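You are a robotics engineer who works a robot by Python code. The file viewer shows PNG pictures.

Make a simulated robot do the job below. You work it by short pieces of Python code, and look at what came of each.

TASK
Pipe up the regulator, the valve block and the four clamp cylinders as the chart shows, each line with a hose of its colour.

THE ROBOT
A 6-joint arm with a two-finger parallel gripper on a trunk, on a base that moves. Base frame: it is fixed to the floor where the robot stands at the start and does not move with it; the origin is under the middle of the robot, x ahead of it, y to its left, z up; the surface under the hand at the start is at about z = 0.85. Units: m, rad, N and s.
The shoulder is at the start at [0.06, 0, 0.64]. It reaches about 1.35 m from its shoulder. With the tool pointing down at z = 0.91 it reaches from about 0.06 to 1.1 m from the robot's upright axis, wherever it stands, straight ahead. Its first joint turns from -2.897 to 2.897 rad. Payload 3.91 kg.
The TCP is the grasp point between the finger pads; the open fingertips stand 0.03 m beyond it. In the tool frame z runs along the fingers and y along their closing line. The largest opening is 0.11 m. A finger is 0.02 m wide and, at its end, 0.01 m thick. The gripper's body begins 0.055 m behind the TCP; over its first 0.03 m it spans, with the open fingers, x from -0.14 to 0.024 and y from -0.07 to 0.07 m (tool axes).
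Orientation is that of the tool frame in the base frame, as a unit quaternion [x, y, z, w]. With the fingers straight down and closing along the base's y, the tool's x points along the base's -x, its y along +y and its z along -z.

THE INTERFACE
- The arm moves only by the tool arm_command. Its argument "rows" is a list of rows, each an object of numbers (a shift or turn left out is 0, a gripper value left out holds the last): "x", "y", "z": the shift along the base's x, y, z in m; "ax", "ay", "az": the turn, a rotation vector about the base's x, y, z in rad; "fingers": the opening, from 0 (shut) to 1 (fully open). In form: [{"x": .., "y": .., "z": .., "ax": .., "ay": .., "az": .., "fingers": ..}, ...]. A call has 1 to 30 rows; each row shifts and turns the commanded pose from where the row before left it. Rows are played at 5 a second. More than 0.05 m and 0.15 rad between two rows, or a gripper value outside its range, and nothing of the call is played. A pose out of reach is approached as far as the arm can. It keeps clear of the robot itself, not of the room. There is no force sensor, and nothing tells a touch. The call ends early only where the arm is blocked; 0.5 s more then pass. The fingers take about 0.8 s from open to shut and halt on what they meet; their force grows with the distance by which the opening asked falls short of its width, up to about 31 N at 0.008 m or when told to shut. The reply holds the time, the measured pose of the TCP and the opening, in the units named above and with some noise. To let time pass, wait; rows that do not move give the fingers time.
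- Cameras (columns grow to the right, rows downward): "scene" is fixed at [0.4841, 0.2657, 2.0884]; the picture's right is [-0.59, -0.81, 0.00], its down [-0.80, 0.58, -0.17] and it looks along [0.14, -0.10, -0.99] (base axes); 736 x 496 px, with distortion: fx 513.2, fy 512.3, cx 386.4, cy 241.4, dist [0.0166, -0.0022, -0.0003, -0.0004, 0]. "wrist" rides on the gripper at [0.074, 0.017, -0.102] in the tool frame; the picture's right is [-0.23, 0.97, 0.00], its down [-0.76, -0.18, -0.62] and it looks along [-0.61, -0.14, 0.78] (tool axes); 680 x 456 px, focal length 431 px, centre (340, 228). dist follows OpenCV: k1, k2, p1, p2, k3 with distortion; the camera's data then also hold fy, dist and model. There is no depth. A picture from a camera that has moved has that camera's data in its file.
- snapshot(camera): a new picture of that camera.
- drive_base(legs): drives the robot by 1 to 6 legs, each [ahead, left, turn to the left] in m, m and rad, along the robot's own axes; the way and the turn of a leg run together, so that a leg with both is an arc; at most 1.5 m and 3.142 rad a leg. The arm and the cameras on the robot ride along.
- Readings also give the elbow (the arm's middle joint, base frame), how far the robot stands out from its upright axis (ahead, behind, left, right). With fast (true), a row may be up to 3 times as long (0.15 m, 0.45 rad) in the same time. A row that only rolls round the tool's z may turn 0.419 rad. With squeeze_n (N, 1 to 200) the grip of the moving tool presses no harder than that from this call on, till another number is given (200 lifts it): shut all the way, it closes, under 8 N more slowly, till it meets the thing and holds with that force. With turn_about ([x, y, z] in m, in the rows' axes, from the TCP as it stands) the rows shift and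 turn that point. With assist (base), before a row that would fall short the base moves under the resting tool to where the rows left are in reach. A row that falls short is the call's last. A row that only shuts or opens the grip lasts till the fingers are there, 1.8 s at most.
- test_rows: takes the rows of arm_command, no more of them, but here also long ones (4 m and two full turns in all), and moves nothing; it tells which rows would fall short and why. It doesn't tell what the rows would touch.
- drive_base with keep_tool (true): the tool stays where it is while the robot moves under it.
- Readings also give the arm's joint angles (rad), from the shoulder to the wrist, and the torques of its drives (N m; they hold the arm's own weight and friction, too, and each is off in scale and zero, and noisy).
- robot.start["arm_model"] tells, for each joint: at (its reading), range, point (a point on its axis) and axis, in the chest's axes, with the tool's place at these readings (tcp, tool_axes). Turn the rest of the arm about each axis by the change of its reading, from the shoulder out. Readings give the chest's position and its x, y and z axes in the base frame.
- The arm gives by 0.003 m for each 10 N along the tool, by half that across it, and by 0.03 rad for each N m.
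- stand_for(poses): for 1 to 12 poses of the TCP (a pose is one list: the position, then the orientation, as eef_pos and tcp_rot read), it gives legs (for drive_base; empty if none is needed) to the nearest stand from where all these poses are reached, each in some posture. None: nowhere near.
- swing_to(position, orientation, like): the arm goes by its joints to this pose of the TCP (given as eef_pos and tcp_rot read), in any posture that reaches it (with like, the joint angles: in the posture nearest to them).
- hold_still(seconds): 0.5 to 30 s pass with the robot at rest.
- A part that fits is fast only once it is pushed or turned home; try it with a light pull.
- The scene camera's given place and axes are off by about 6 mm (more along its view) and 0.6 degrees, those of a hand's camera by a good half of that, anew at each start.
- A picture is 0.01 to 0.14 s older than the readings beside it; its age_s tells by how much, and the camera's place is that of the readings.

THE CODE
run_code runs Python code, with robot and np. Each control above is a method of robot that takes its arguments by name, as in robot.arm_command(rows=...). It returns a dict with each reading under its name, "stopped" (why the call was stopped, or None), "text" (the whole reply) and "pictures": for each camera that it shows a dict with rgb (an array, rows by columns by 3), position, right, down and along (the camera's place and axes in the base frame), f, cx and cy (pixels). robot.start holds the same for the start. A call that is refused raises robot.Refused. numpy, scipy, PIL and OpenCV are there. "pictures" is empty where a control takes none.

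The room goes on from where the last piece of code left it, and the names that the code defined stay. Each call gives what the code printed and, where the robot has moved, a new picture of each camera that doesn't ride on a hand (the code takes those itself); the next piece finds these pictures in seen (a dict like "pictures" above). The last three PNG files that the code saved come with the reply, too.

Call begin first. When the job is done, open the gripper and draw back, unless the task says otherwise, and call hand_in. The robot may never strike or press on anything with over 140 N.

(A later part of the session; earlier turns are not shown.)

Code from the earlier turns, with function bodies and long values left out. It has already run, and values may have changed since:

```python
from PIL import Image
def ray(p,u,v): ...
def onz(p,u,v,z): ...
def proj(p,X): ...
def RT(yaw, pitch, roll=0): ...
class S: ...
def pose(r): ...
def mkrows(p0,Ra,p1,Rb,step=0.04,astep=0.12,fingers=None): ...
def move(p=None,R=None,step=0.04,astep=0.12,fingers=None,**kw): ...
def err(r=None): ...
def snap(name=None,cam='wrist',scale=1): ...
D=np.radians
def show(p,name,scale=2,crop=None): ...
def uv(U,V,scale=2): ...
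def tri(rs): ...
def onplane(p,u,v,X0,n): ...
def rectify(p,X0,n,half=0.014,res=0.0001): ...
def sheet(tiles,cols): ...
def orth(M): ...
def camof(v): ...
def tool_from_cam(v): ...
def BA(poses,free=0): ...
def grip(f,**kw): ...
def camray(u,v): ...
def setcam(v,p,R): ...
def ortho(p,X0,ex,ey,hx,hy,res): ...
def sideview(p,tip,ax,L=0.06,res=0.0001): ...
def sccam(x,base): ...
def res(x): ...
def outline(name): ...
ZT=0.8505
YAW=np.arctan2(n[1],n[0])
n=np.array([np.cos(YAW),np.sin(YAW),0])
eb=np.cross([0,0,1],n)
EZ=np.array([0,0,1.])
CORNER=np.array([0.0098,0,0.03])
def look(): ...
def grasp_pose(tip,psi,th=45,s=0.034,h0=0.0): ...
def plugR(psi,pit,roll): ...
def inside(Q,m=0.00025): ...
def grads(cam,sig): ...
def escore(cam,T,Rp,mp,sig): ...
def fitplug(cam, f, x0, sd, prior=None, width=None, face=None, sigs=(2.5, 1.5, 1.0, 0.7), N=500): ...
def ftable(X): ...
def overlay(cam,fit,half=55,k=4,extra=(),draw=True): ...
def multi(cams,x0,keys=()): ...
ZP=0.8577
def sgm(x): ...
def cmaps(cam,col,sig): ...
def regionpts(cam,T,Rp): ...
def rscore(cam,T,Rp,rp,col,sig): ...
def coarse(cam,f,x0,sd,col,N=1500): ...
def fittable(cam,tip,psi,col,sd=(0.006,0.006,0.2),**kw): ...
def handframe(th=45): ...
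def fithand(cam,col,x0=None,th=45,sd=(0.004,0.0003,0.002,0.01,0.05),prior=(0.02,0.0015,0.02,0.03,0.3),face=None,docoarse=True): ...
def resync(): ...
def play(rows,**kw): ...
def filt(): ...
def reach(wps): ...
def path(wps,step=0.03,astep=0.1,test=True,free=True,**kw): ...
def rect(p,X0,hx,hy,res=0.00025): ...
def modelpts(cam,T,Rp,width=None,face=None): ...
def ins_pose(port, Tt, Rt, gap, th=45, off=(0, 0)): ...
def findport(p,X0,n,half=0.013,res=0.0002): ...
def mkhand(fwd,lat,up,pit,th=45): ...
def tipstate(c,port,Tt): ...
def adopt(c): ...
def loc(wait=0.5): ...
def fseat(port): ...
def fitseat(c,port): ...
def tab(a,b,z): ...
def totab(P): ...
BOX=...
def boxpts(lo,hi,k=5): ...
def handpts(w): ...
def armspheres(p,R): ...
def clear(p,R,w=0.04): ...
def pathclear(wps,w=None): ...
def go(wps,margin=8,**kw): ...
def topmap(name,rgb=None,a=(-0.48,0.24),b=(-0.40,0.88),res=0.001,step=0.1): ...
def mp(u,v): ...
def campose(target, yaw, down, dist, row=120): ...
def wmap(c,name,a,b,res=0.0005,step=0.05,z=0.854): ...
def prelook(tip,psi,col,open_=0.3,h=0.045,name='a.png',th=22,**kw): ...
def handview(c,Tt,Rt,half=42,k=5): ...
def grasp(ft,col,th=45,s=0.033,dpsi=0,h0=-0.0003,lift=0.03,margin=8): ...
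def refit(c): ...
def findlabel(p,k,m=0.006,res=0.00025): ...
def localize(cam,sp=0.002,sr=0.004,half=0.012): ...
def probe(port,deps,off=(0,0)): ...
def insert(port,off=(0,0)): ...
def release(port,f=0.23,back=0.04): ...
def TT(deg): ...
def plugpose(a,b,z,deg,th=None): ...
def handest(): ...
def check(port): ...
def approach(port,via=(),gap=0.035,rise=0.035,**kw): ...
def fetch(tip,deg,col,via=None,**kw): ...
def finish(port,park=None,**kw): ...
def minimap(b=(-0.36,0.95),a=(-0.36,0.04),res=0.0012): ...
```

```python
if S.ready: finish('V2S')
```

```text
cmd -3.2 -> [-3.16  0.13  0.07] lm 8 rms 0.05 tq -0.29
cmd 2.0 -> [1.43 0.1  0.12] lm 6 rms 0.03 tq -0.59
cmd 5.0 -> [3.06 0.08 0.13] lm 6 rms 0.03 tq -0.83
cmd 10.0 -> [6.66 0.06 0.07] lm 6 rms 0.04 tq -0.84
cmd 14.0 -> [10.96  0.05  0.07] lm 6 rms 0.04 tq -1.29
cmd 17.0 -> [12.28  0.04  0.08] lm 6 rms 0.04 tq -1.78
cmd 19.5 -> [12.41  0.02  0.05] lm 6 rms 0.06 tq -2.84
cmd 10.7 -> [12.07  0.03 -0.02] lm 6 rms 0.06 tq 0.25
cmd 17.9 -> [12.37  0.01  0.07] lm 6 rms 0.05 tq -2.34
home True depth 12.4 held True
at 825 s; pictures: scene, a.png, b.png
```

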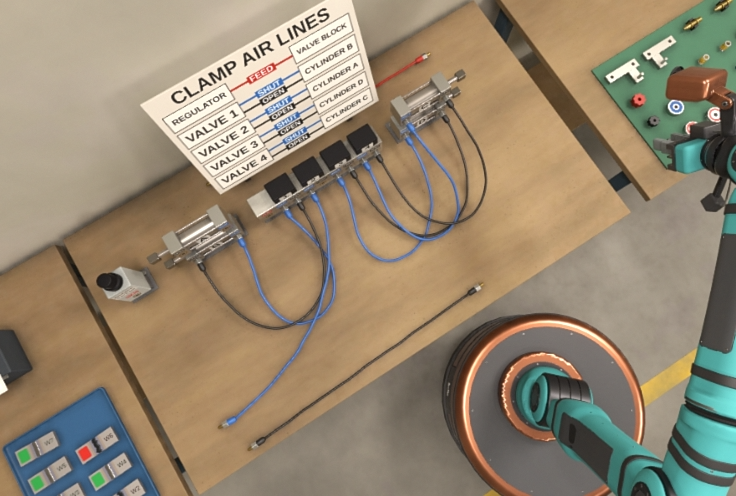

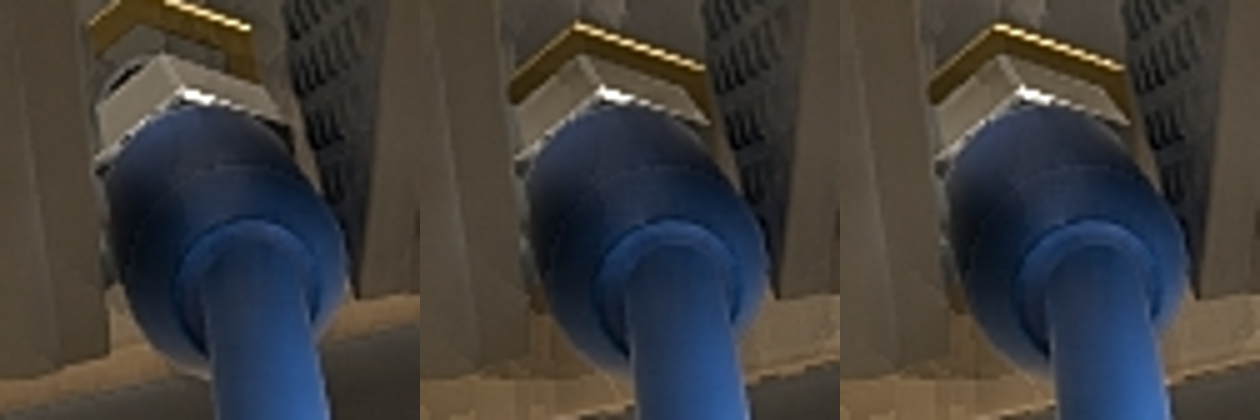

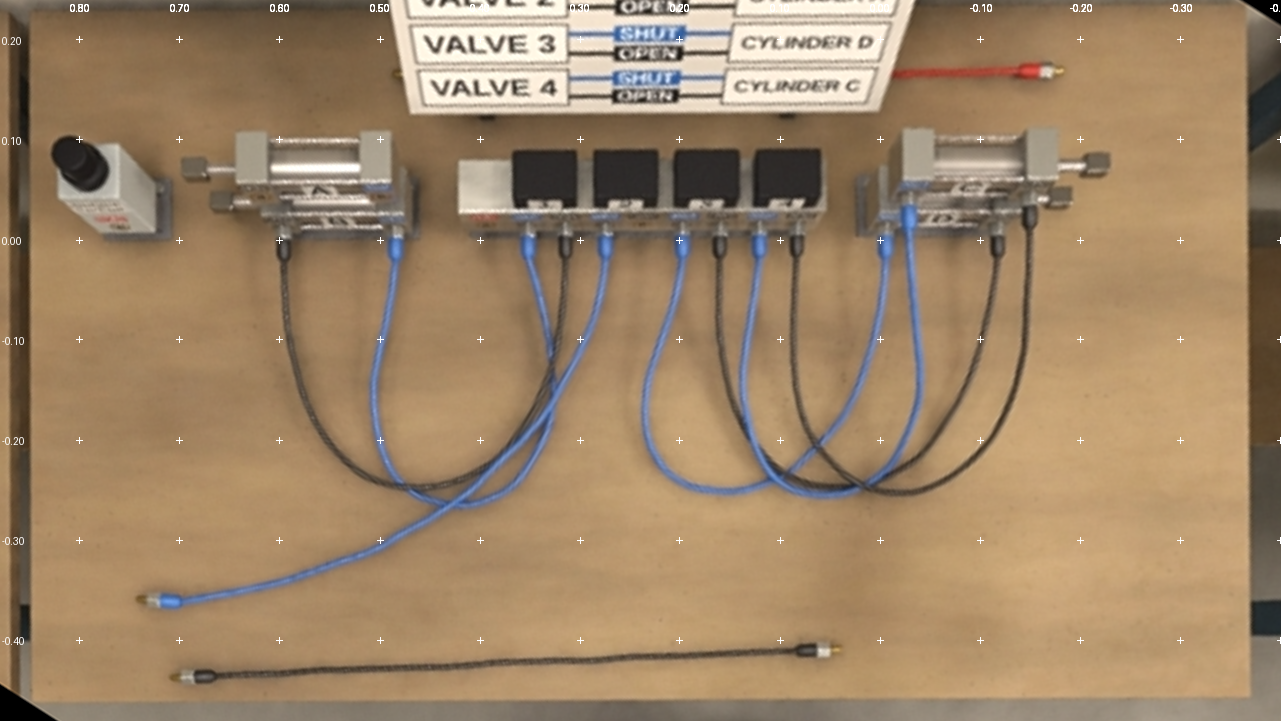

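```python
h=fetch(mp(136,598),86,'b',via=[(np.array([0.5,0.1,1.2]),RT(0,D(22)))])
c=approach('AS',via=[plugpose(-0.32,0.67,0.93,80),plugpose(-0.20,0.57,1.02,35),plugpose(-0.11,0.49,1.02,3)],rise=0.02)
```

```text
prelook: score 2.09 colour 2.13 tip(a,b) [-0.3539  0.7453] psi(table) 85.4 roll 26 shift [4.1969 0.9617] 0
torque change [-1.74  0.81  0.16  2.59  0.05  0.57  0.08]
width 0.0148 0.0148
score 1.31  s30 fwd 2.0 lat 0.1 up 7.9 | yaw 0.0 pitch 1.0 roll 36 | tip [32.   0.1  8.4]
score 1.83  s30 fwd 2.6 lat 0.1 up 7.7 | yaw -0.2 pitch 2.4 roll -2 | tip [32.6 -0.   9. ]
9 lm rms 0.05 [-1.0837 -1.6798 -0.4581  2.3188 -5.1093  0.9803]
score 2.24  s30 fwd 2.1 lat -0.1 up 7.3 | yaw -0.0 pitch 0.9 roll 30 | tip [32.1 -0.1  7.8] 0.0148
hand 2 (array([32.1013, -0.069 ,  7.7649]), np.float64(0.8873403671994038))
at 848 s; pictures: scene, b.png, c.png
```

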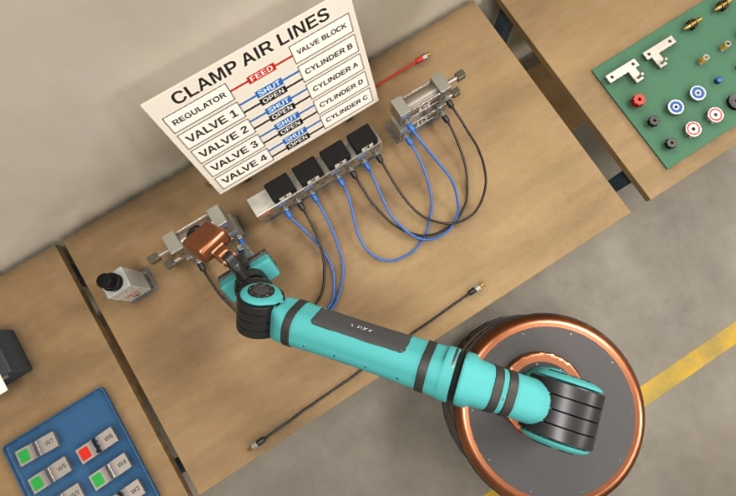

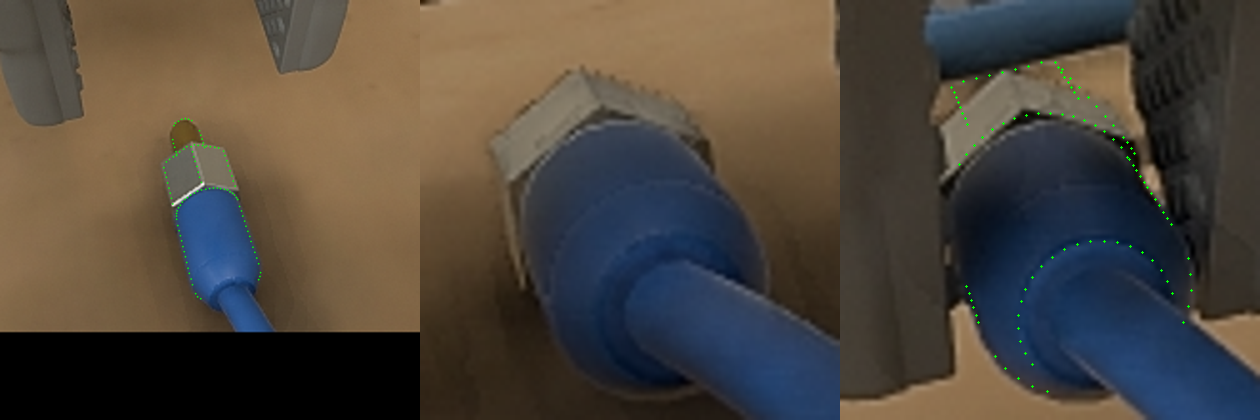

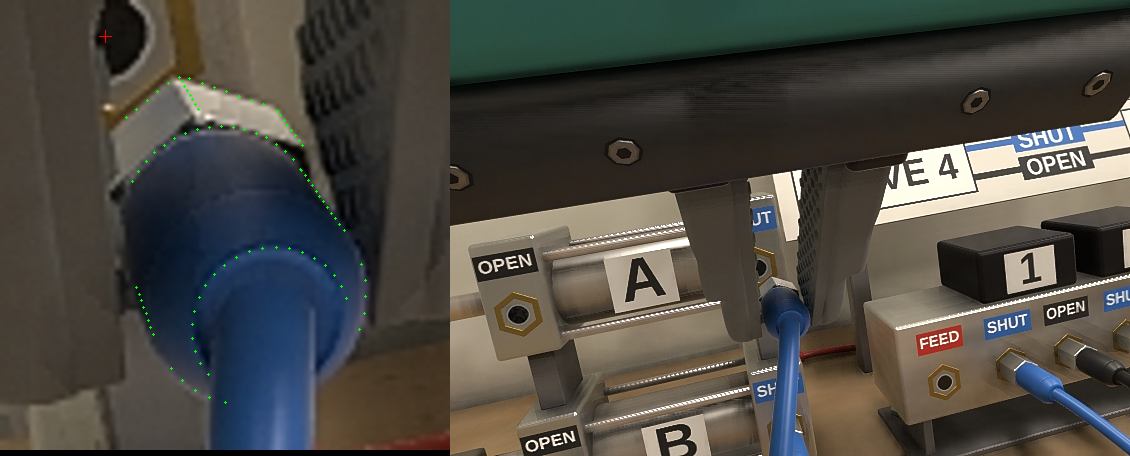

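```python
if S.ready: finish('AS')
```

```text
cmd -3.2 -> [-3.26  0.15 -0.22] lm 7 rms 0.05 tq -0.29
cmd 2.0 -> [ 1.94 -0.07  0.4 ] lm 7 rms 0.05 tq -0.35
cmd 5.0 -> [ 3.45 -0.05  0.44] lm 7 rms 0.07 tq -0.9
cmd 10.0 -> [ 7.23 -0.04  0.39] lm 7 rms 0.06 tq -1.47
cmd 14.0 -> [ 8.93 -0.03  0.39] lm 6 rms 0.07 tq -2.05
cmd 17.0 -> [13.06 -0.01  0.31] lm 5 rms 0.07 tq -1.96
cmd 19.5 -> [13.07  0.03  0.29] lm 5 rms 0.08 tq -2.82
cmd 11.4 -> [13.28  0.04  0.29] lm 5 rms 0.07 tq 0.66
cmd 18.6 -> [13.13  0.03  0.29] lm 5 rms 0.07 tq -1.9
home True depth 13.1 held True
at 875 s; pictures: scene, a.png, b.png
```

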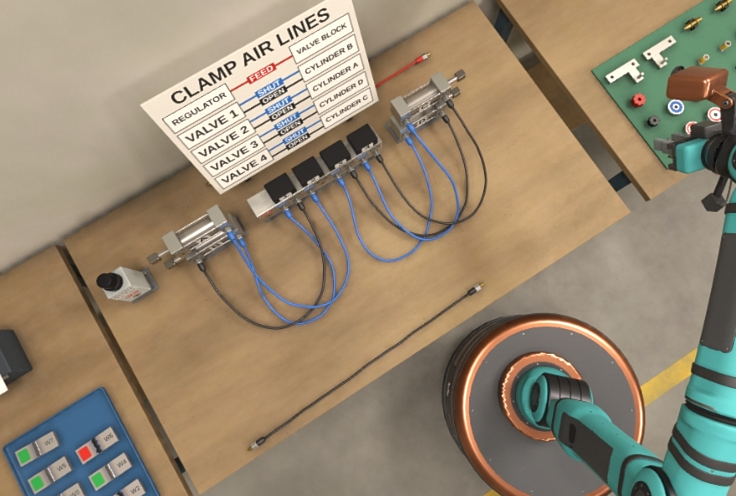

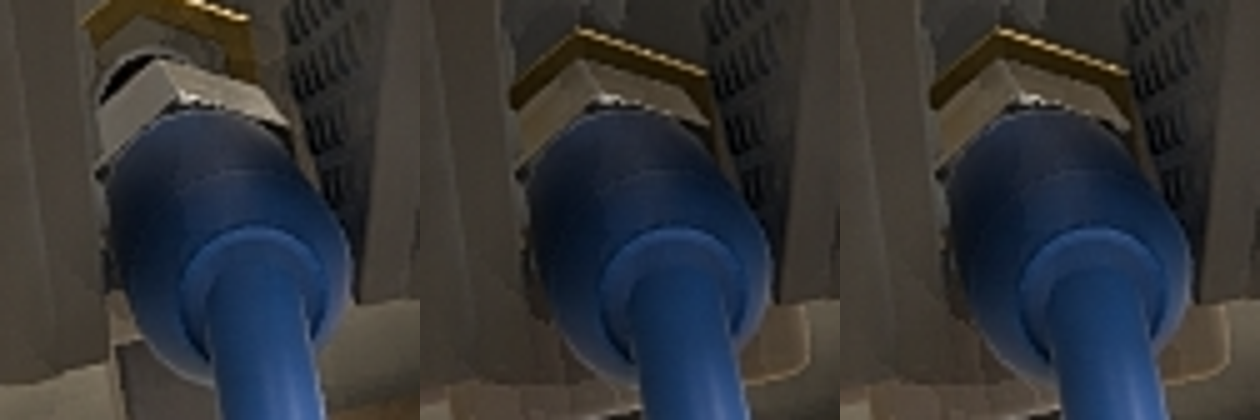

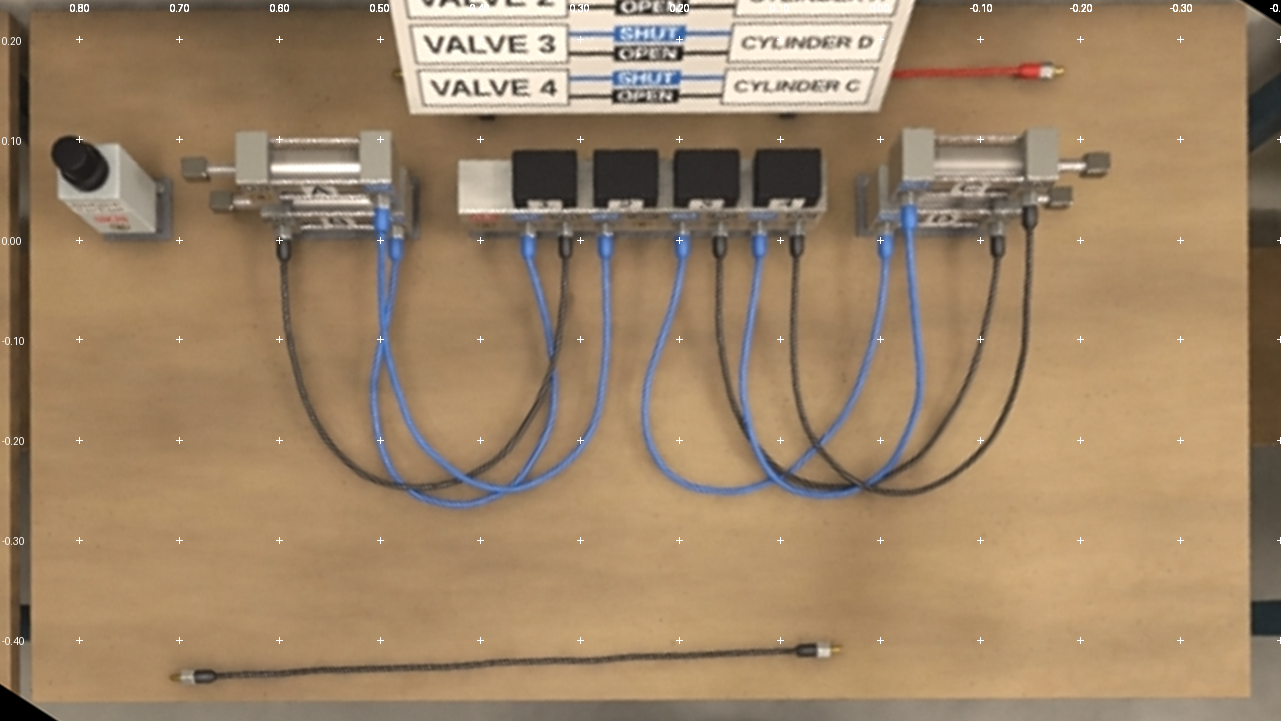

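```python
h=fetch(mp(170,678),92,'k',via=[(np.array([0.5,0.1,1.2]),RT(0,D(22)))])
c=approach('AO',via=[plugpose(-0.40,0.69,0.94,85),plugpose(-0.24,0.66,1.03,35),plugpose(-0.11,0.60,1.02,3)],rise=0.02)
```

```text
prelook: score 2.71 colour 1.87 tip(a,b) [-0.4348  0.7101] psi(table) 92.2 roll 26 shift [ 3.1598 -0.114 ] 0
torque change [-0.1   0.28  0.45  0.11 -0.04  0.07 -0.02]
width 0.0149 0.0149
score 1.42  s30 fwd 4.2 lat -0.0 up 7.5 | yaw -0.2 pitch 0.5 roll 38 | tip [34.2 -0.1  7.8]
score 1.97  s30 fwd 2.3 lat 0.2 up 8.1 | yaw -0.2 pitch 0.6 roll 102 | tip [32.3  0.1  8.4]
5 lm rms 0.04 [ 0.282  -1.0222  0.3211  7.6738 -2.3958 -1.4009]
score 1.87  s30 fwd 3.9 lat -0.1 up 6.8 | yaw -0.1 pitch 0.2 roll 32 | tip [33.9 -0.2  6.9] 0.0149
hand 1 (array([33.8522, -0.16  ,  6.9303]), np.float64(0.17899627348693017))
at 897 s; pictures: scene, b.png, c.png
```

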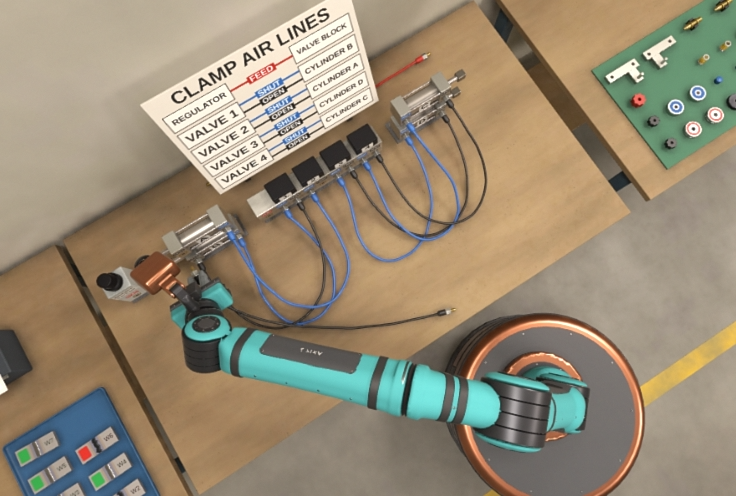

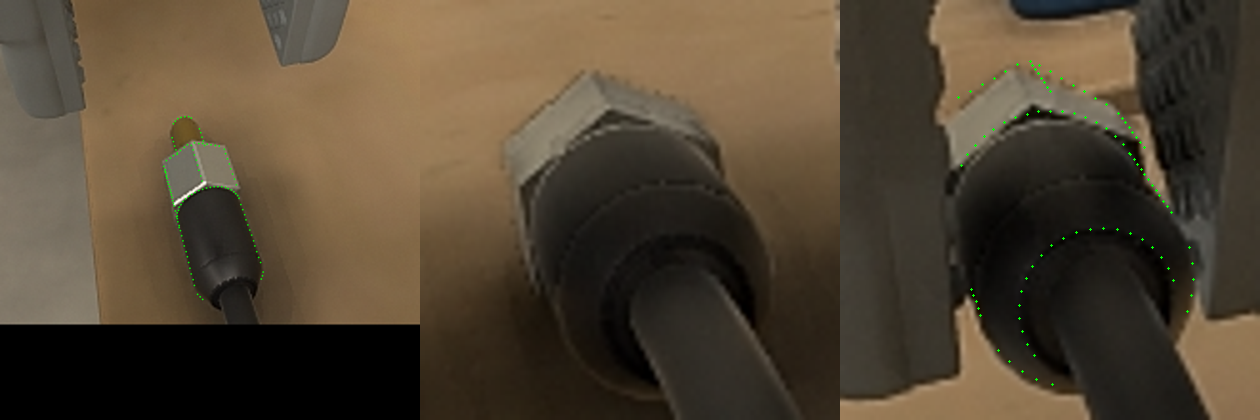

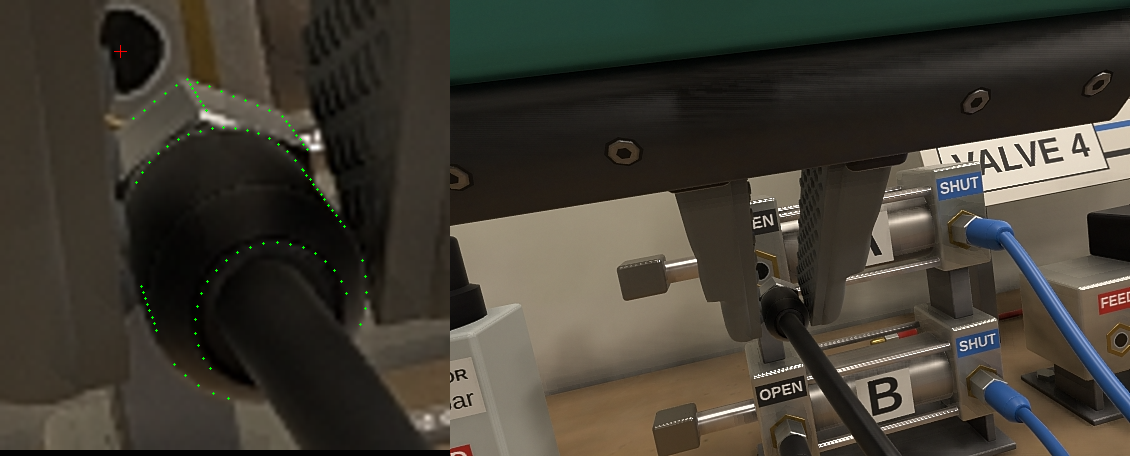

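```python
S.Tt,S.Rt=mkhand(33.5,0,6.7,0.2)
finish('AO')
```

```text
cmd -3.2 -> [-3.52 -0.38 -0.47] lm 4 rms 0.03 tq -0.13
cmd 2.0 -> [ 1.52  0.12 -0.03] lm 5 rms 0.06 tq -0.7
cmd 5.0 -> [3.32 0.02 0.01] lm 5 rms 0.06 tq -0.74
cmd 10.0 -> [7.35 0.02 0.02] lm 5 rms 0.06 tq -1.42
cmd 14.0 -> [8.97 0.03 0.01] lm 5 rms 0.07 tq -2.19
cmd 17.0 -> [12.85  0.08 -0.02] lm 4 rms 0.09 tq -1.84
cmd 19.5 -> [12.98  0.04 -0.05] lm 5 rms 0.09 tq -2.69
cmd 11.3 -> [13.12  0.   -0.  ] lm 4 rms 0.09 tq 0.93
cmd 18.5 -> [12.84  0.09 -0.03] lm 4 rms 0.09 tq -2.04
home True depth 13.0 held True
at 925 s; pictures: scene, a.png, b.png
```

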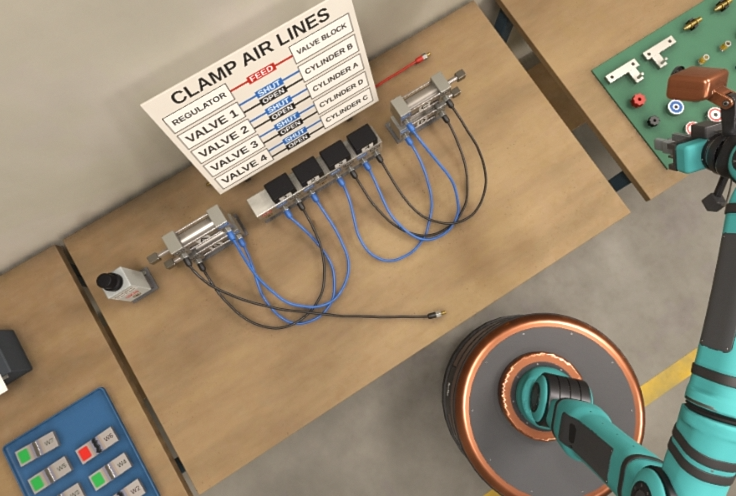

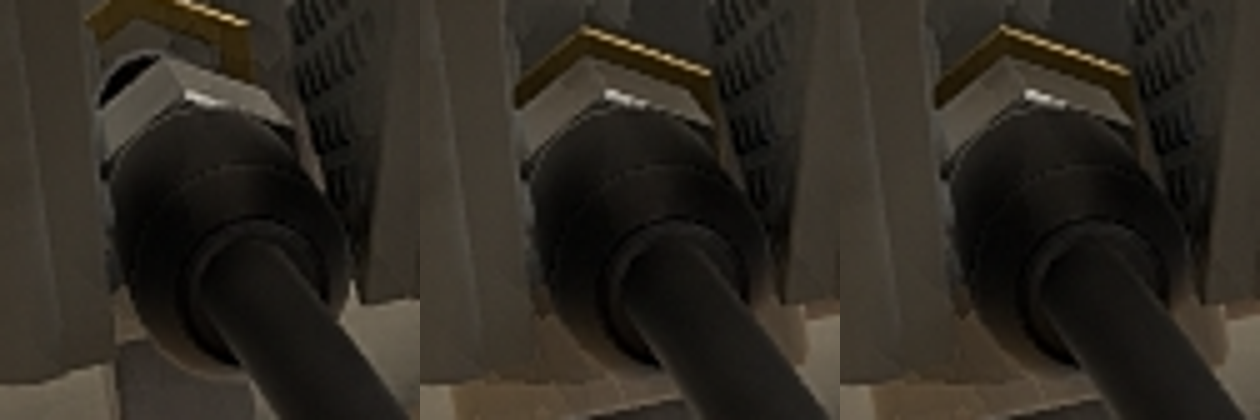

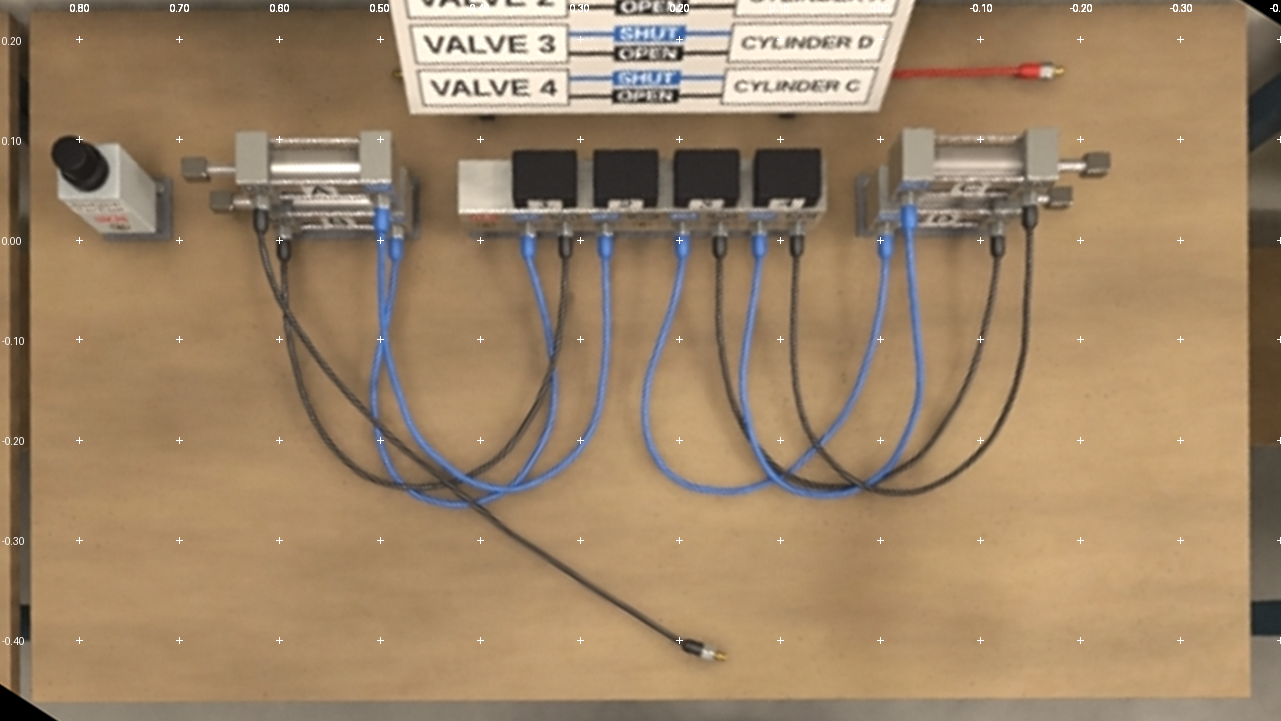

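```python
h=fetch(mp(727,657),-108,'k',via=[(np.array([0.48,-0.05,1.15]),RT(D(-70),D(22)))])
c=approach('V2O',via=[plugpose(-0.33,0.22,0.94,-90),plugpose(-0.19,0.23,0.99,-35),plugpose(-0.10,0.24,0.965,-3)])
```

```text
prelook: score 2.52 colour 1.66 tip(a,b) [-0.4163  0.1579] psi(table) -108.7 roll 26 shift [1.0634 4.8644] 0
torque change [-0.52  1.    0.04  1.3   0.37 -0.29  0.  ]
width 0.0149 0.0149
score 2.02  s30 fwd 2.9 lat 0.1 up 8.0 | yaw -0.0 pitch 0.6 roll 33 | tip [32.9  0.1  8.3]
score 2.49  s30 fwd 2.7 lat 0.1 up 8.1 | yaw -0.3 pitch 1.0 roll 42 | tip [32.7 -0.1  8.7]
6 lm rms 0.04 [-0.7866 -0.5675 -1.555  -1.6213  0.563  -0.1124]
score 2.22  s30 fwd 2.5 lat -0.0 up 7.5 | yaw -0.2 pitch 0.8 roll 30 | tip [32.5 -0.1  7.9] 0.0149
hand 1 (array([32.4958, -0.1021,  7.8997]), np.float64(0.8124623442287614))
at 946 s; pictures: scene, b.png, c.png
```

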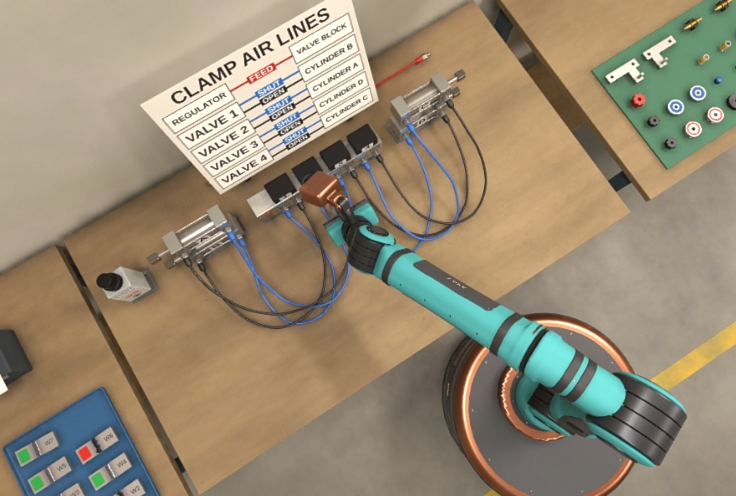

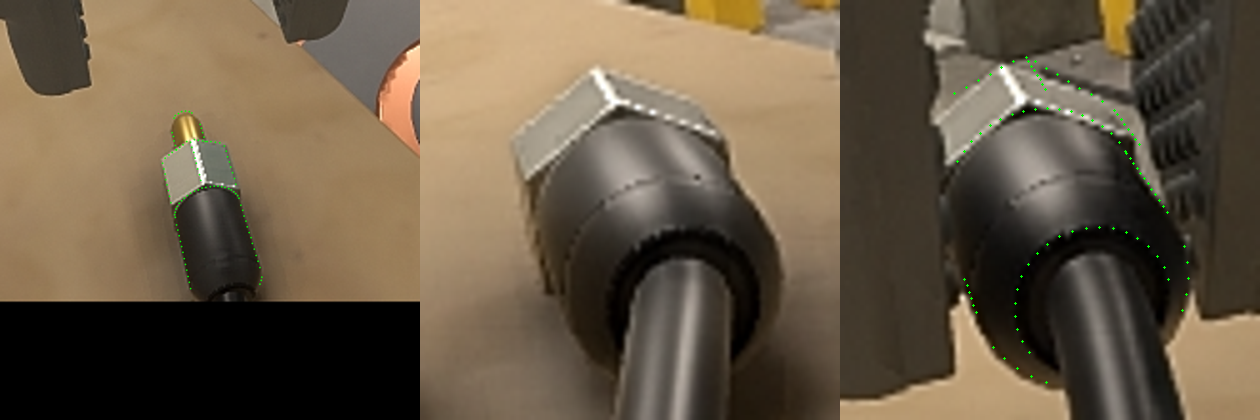

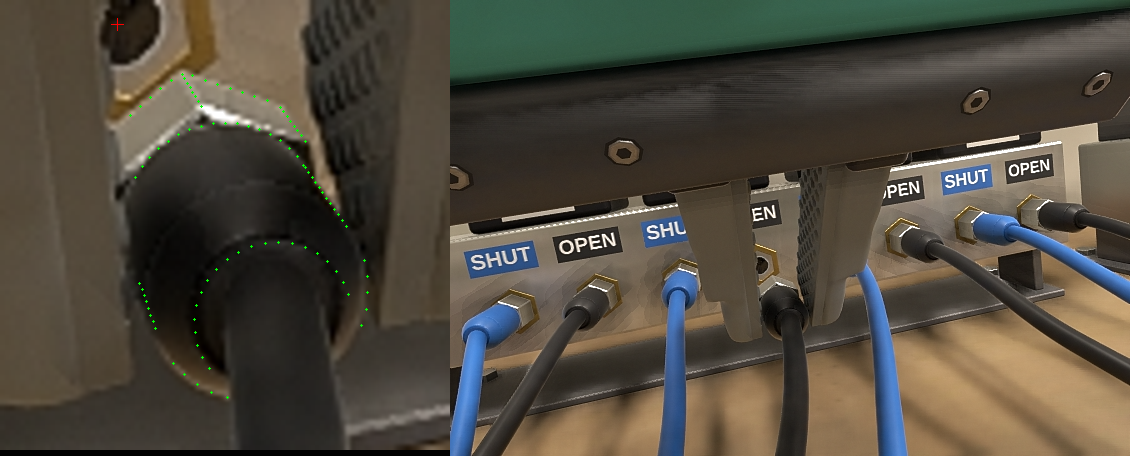

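```python
S.Tt,S.Rt=mkhand(32.5,0,7.45,0.4)
finish('V2O')
```

```text
cmd -3.2 -> [-3.28 -0.04  0.31] lm 7 rms 0.05 tq -0.46
cmd 2.0 -> [1.5  0.14 0.37] lm 7 rms 0.05 tq -0.66
cmd 5.0 -> [3.81 0.13 0.45] lm 7 rms 0.05 tq -1.42
cmd 10.0 -> [7.17 0.12 0.45] lm 6 rms 0.05 tq -2.07
cmd 14.0 -> [10.84  0.1   0.47] lm 5 rms 0.03 tq -2.14
cmd 17.0 -> [12.49  0.09  0.47] lm 5 rms 0.03 tq -2.68
cmd 19.5 -> [12.66  0.06  0.5 ] lm 5 rms 0.03 tq -3.84
cmd 11.0 -> [12.25  0.05  0.37] lm 5 rms 0.02 tq -0.26
cmd 18.2 -> [12.49  0.05  0.46] lm 5 rms 0.03 tq -3.13
home True depth 12.7 held True
at 972 s; pictures: scene, a.png, b.png
```

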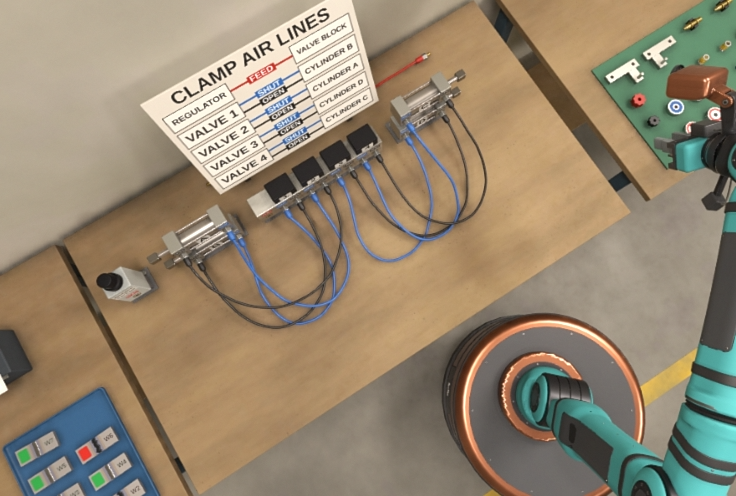

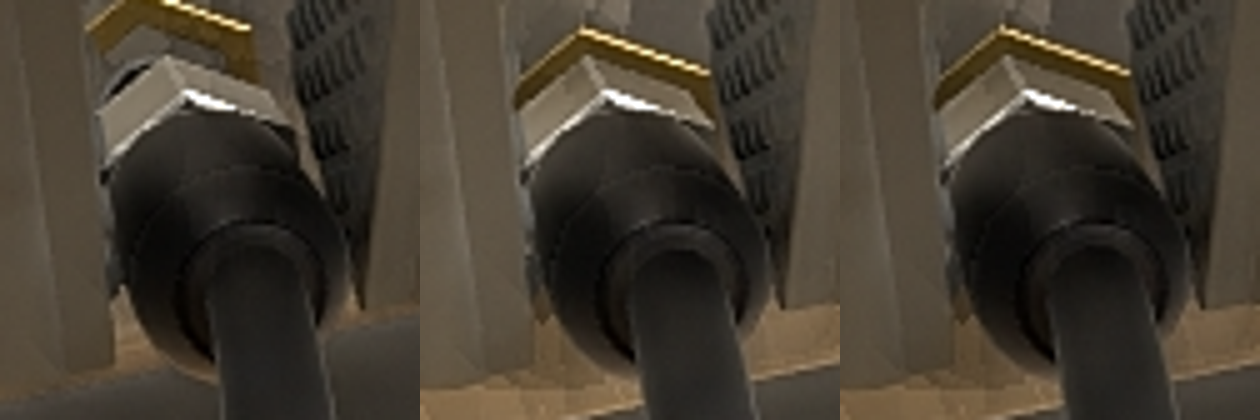

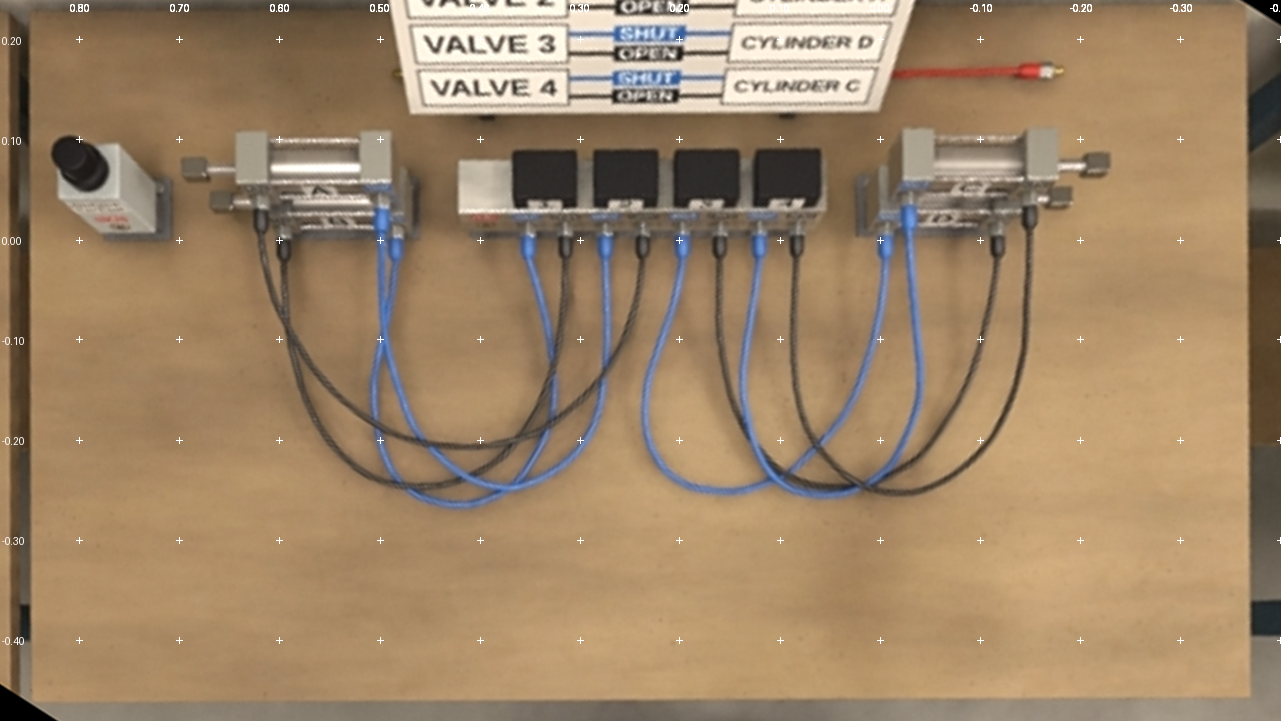

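```python
BOX['wall']=([0.226,-2,0],[1,2,3])
def RTr(yaw,pitch,roll): return RT(yaw,pitch,roll)
rp=tab(0.168,-0.158,ZT)
for yw in (60,70,80,90):
  for th in (30,45):
    for rl in (0,-8,-14):
        R=RT(TT(yw),D(th),D(rl)); p=rp+EZ*0.002-R@CORNER
        print(yw,th,rl,clear(p,R,0.035)[:3])
grip(0.8)
go([(np.array([0.65,-0.38,1.15]),RT(TT(20),D(35))),campose(tab(0.17,-0.13,0.86),TT(62),35,0.33)],margin=25)
c=loc(); show(c,'v0.png',2); print(clear(S.p,S.R,0.09)[:3],S.last['joint angles'])
```

```text
60 30 0 [(0, 'copper', 'wall'), (14, 'body', 'wall'), (26, 'fing', 'wall')]
60 30 -8 [(6, 'copper', 'wall'), (12, 'wrist', 'rodR'), (25, 'body', 'wall')]
60 30 -14 [(-6, 'wrist', 'rodR'), (17, 'body', 'rodR'), (19, 'fore', 'rodR')]
60 45 0 [(9, 'copper', 'wall'), (26, 'body', 'wall'), (27, 'fing', 'wall')]
60 45 -8 [(23, 'wrist', 'rodR'), (24, 'cam', 'table'), (27, 'body', 'rodR')]
60 45 -14 [(10, 'wrist', 'rodR'), (17, 'body', 'rodR'), (20, 'cam', 'table')]
70 30 0 [(1, 'copper', 'wall'), (8, 'body', 'wall'), (21, 'wrist', 'wall')]
70 30 -8 [(20, 'body', 'wall'), (21, 'copper', 'wall'), (26, 'wrist', 'rodR')]
70 30 -14 [(9, 'wrist', 'rodR'), (26, 'copper', 'cylR'), (26, 'fore', 'rodR')]
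70 45 0 [(16, 'body', 'wall'), (16, 'copper', 'wall'), (27, 'fing', 'wall')]
70 45 -8 [(24, 'cam', 'table'), (27, 'body', 'wall'), (30, 'fing', 'wall')]
70 45 -14 [(20, 'cam', 'table'), (23, 'copper', 'cylR'), (26, 'copper', 'rodR')]
80 30 0 [(3, 'body', 'wall'), (7, 'wrist', 'wall'), (16, 'copper', 'wall')]
80 30 -8 [(16, 'body', 'wall'), (29, 'wrist', 'wall'), (30, 'fing', 'wall')]
80 30 -14 [(22, 'copper', 'cylR'), (25, 'wrist', 'rodR'), (26, 'body', 'wall')]
80 45 0 [(7, 'body', 'wall'), (14, 'wrist', 'wall'), (24, 'copper', 'wall')]
80 45 -8 [(19, 'body', 'wall'), (24, 'cam', 'table'), (31, 'fing', 'wall')]
80 45 -14 [(20, 'cam', 'table'), (21, 'copper', 'cylR'), (26, 'copper', 'rodR')]
90 30 0 [(-8, 'wrist', 'wall'), (0, 'body', 'wall'), (8, 'fore', 'wall')]
90 30 -8 [(10, 'body', 'wall'), (15, 'wrist', 'wall'), (25, 'fore', 'rodR')]
90 30 -14 [(15, 'copper', 'cylR'), (18, 'body', 'wall'), (29, 'copper', 'rodR')]
90 45 0 [(-8, 'wrist', 'wall'), (-3, 'upper', 'table'), (0, 'body', 'wall')]
90 45 -8 [(7, 'body', 'wall'), (11, 'wrist', 'wall'), (21, 'upper', 'table')]
90 45 -14 [(14, 'body', 'wall'), (16, 'copper', 'cylR'), (20, 'cam', 'table')]
[(30, 'fing', 'rodR'), (77, 'copper', 'wall'), (79, 'body', 'rodR')] [0.489, 0.541, 0.0, 1.019, 0.546, 1.531, -1.503]
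at 978 s; pictures: scene, v0.png
```

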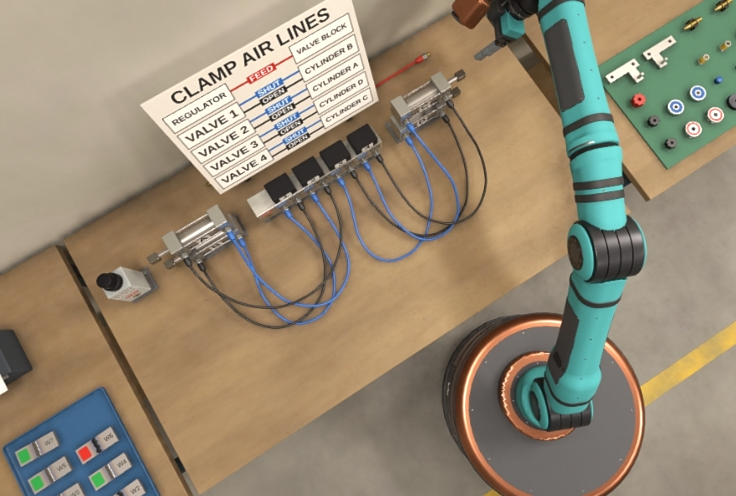

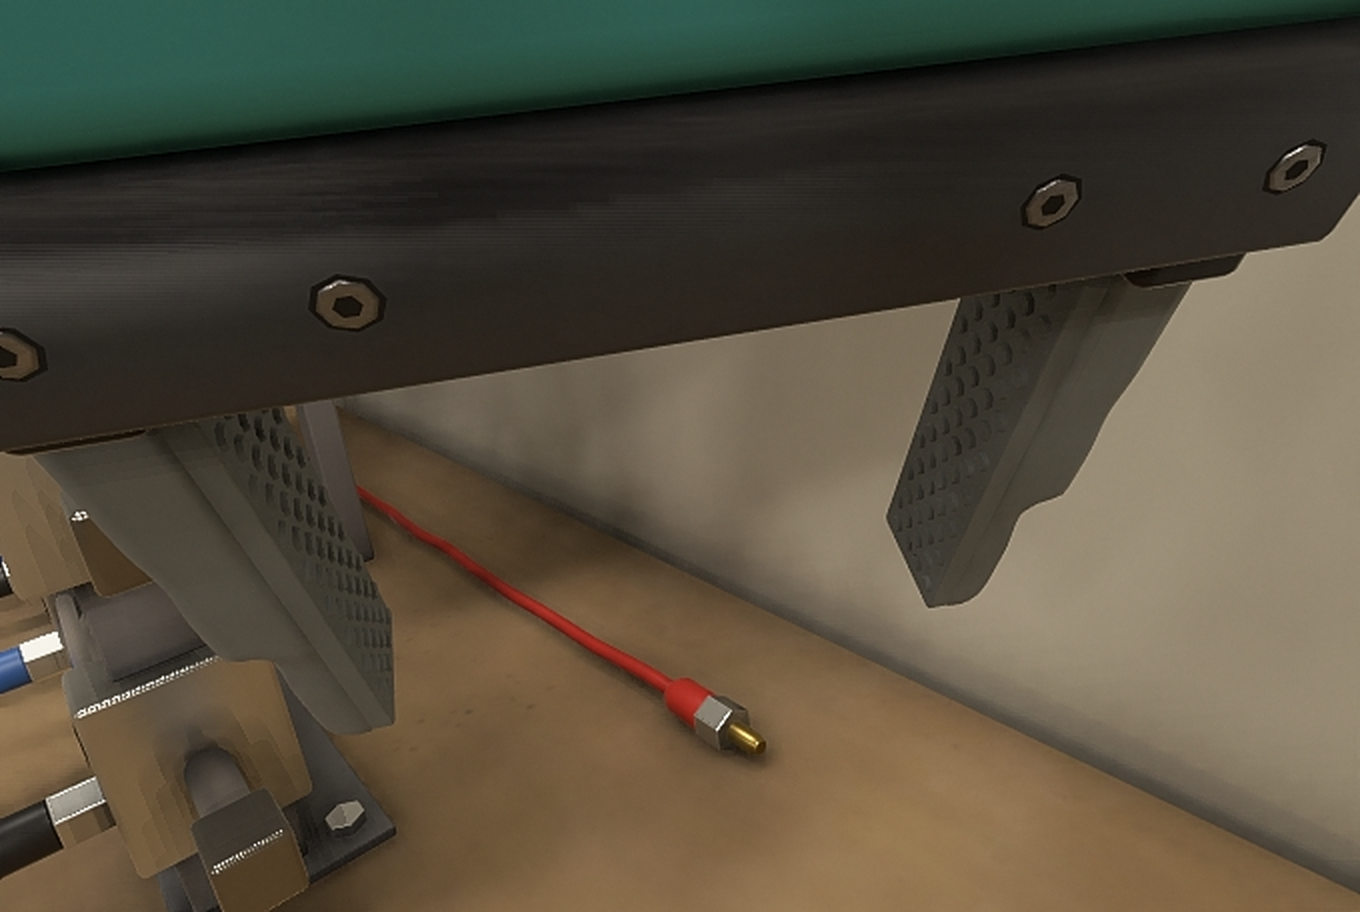

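```python
ft=fittable(c,tab(0.168,-0.183,ZP),TT(-90),'r'); print(ft['score'],ft['cs'],totab(ft['T']),np.degrees(ft['psi']-YAW),c['lm'])
print('table edge',totab(onz(c,*uv(1000,727),ZT)),totab(onz(c,*uv(700,582),ZT)))
gpt=ft['T']-ft['R'][:,0]*0.027; Rr=RT(TT(72),D(45),D(-6))
def at(P,h,R): return np.r_[P[:2],ZT+h]-R@CORNER,R
grip(0.3)
wps=[at(gpt-eb*0.05-n*0.02,0.07,Rr),at(gpt,0.03,Rr),at(gpt,0.0035,Rr)]
print(pathclear(wps),clear(*wps[-1],0.033)[:5])
go(wps[:2],step=0.015,margin=15); c=loc(); ft2=fittable(c,ft['T'],ft['psi'],'r',width=0.033); print(ft2['score'],totab(ft2['T']),np.degrees(ft2['psi']-YAW),S.last['elbow'],S.last['joint torques'])
show(c,'v0.png',1.5)
```

```text
1.8544794817153278 1.7285414777499164 [ 0.1605 -0.1816  0.8577] -92.08373837797669 []
table edge [ 0.2293 -0.2251  0.8505] [ 0.2288 -0.0731  0.8505]
(27, 'cam', 'table') [(27, 'cam', 'table'), (29, 'body', 'wall'), (37, 'fing', 'wall'), (38, 'body', 'rodR'), (41, 'copper', 'cylR')]
1.9396523683959284 [ 0.1646 -0.18    0.8577] -86.9532783406421 [0.4159, -0.1511, 1.0923] [-1.38, -55.23, -0.61, -21.72, 1.23, 0.45, 0.18]
at 982 s; pictures: scene, v0.png
```

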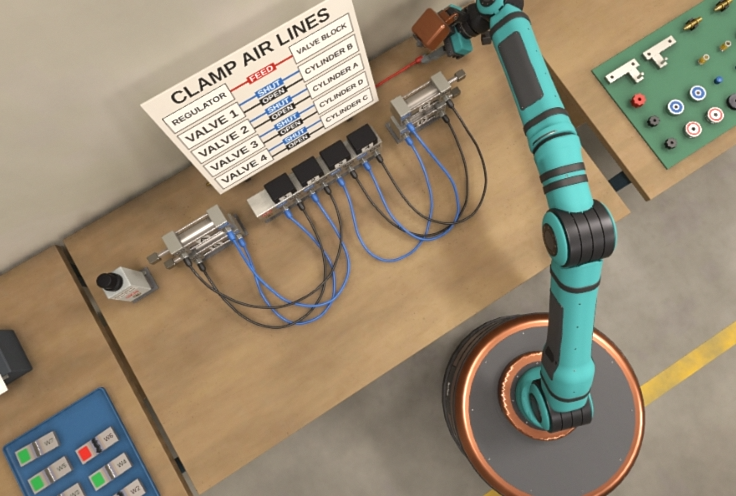

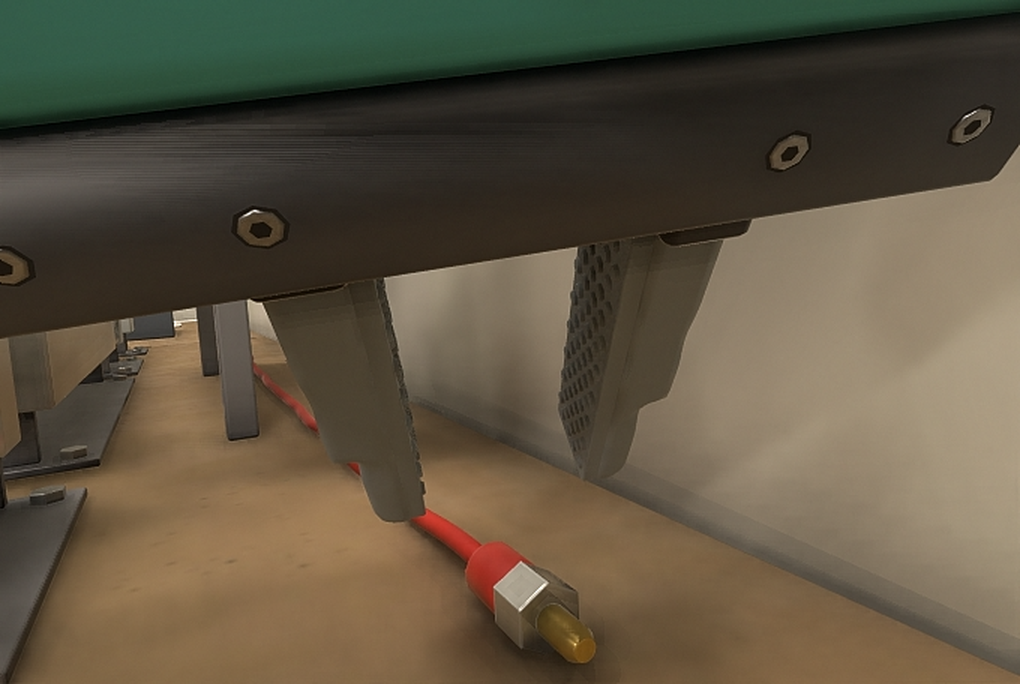

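```python
gpt=ft2['T']-ft2['R'][:,0]*0.028; gpt=gpt-n*0.0015
go([at(gpt,0.012,Rr),at(gpt,0.0032,Rr)],step=0.006,margin=15); ca=loc(); print(S.last['joint torques'])
r=grip(0); print(r['grip_width'])
go([at(gpt-eb*0.02-n*0.01,0.03,Rr)],step=0.01,margin=15); cb=loc(); print(S.last['grip_width'])
sheet([np.array(Image.fromarray(x['rgb']).rotate(180).crop((190,200,490,440)).resize((600,480),Image.LANCZOS)) for x in (ca,cb)],2).save('a.png')
def hp(a,b,z,deg,th,rl=0):
    R=RT(TT(deg),D(th),D(rl)); return tab(a,b,z)-R@CORNER,R
W1=[hp(0.12,-0.25,0.95,65,47,-4),hp(0.09,-0.34,1.10,35,58),hp(0.06,-0.40,1.30,15,80)]
print(pathclear(W1),reach(W1))
```

```text
[-1.48, -55.39, -0.53, -21.95, 1.11, 0.53, 0.24]
0.015
0.015
(36, 'body', 'rodR') every row is in reach
at 987 s; pictures: scene, a.png
```

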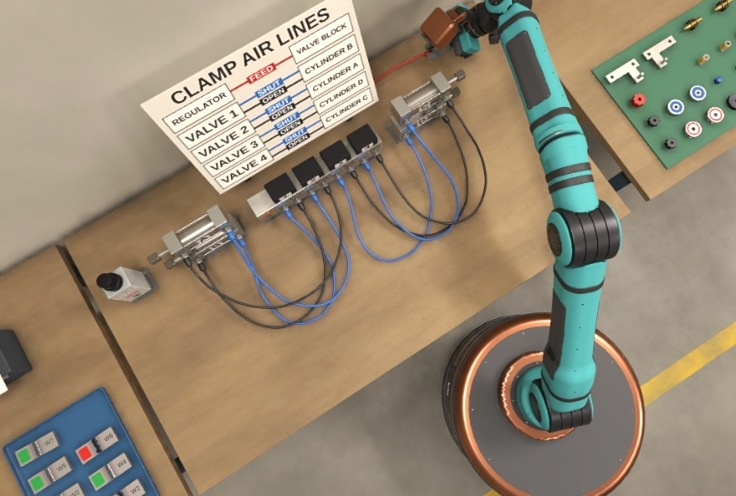

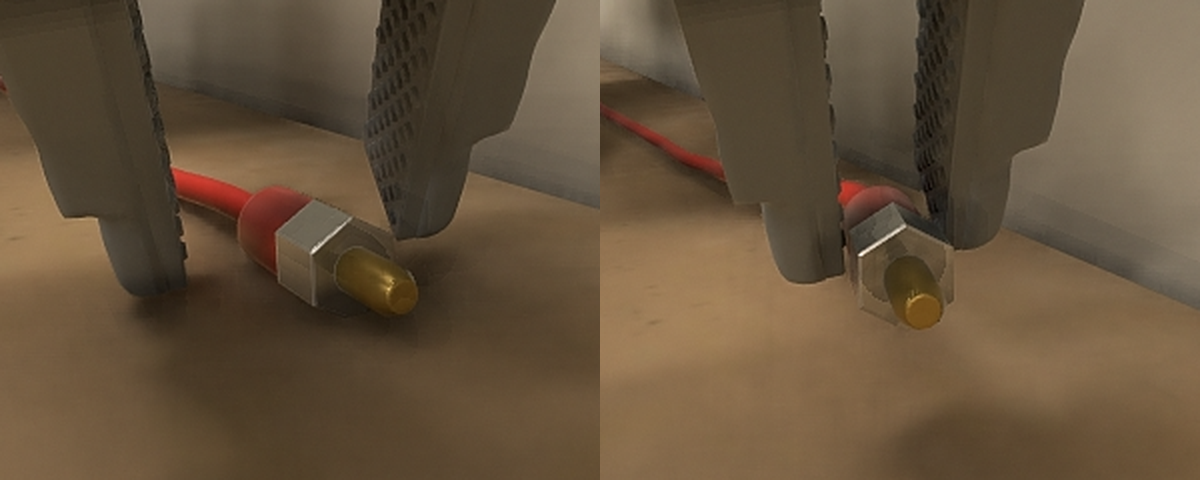

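```python
go(W1[:2],step=0.02,margin=15); ca=loc(); sp1=snap(None,'scene'); print(S.last['grip_width'])
go(W1[2:],step=0.02,margin=15); cb=loc(); print(S.last['grip_width'])
show(ca,'v0.png',1); show(cb,'v1.png',1); Image.fromarray(sp1['rgb']).crop((300,0,640,220)).resize((1020,660),Image.LANCZOS).save('a.png')
```

```text
STOPPED time: 991.3
eef_pos: [0.9141, -0.4109, 1.0865]
tcp_rot: [-0.264, 0.846, 0.097, 0.453]
grip_width: 0.015
joint angles: [0.613, 0.469, 0.0, 1.073, 0.906, 1.22, -1.375]
joint torques: [-0.7, -53.4, -0.17, -24.54, 1.88, 0.07, 0.21]
elbow: [0.3155, -0.178, 1.1499]
joints allow a turn about the tool's z of: [4.363, -1.571]
robot x, y, heading: [-0.0002, -0.0021, 0.01]
stands out: [0.948, 0.304, 0.305, 0.569]
chest position: [0.0636, -0.0017, 0.639]
chest axes: [[1.0, 0.002, -0.0053], [-0.002, 1.0, 0.0026], [0.0053, -0.0026, 1.0]]
stopped in row 15: the arm was blocked; the commanded pose is now the measured one
Traceback (most recent call last):
  File "code81", line 2, in <module>
    go(W1[:2],step=0.02,margin=15); ca=loc(); sp1=snap(None,'scene'); print(S.last['grip_width'])
    ~~^^^^^^^^^^^^^^^^^^^^^^^^^^^^
  File "code33", line 43, in go
    return path(wps,**kw)
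  File "code23", line 29, in path
    r=play(rows,**kw); S.p=p.copy();S.R=R.copy()
  File "code23", line 9, in play
    print('STOPPED',r['text']); resync(); raise RuntimeError('stopped: '+str(r['stopped']))
                                          ^^^^^^^^^^^^^^^^^^^^^^^^^^^^^^^^^^^^^^^^^^^^^^^^^
RuntimeError: stopped: stopped in row 15: the arm was blocked; the commanded pose is now the measured one
at 991 s; pictures: scene
```

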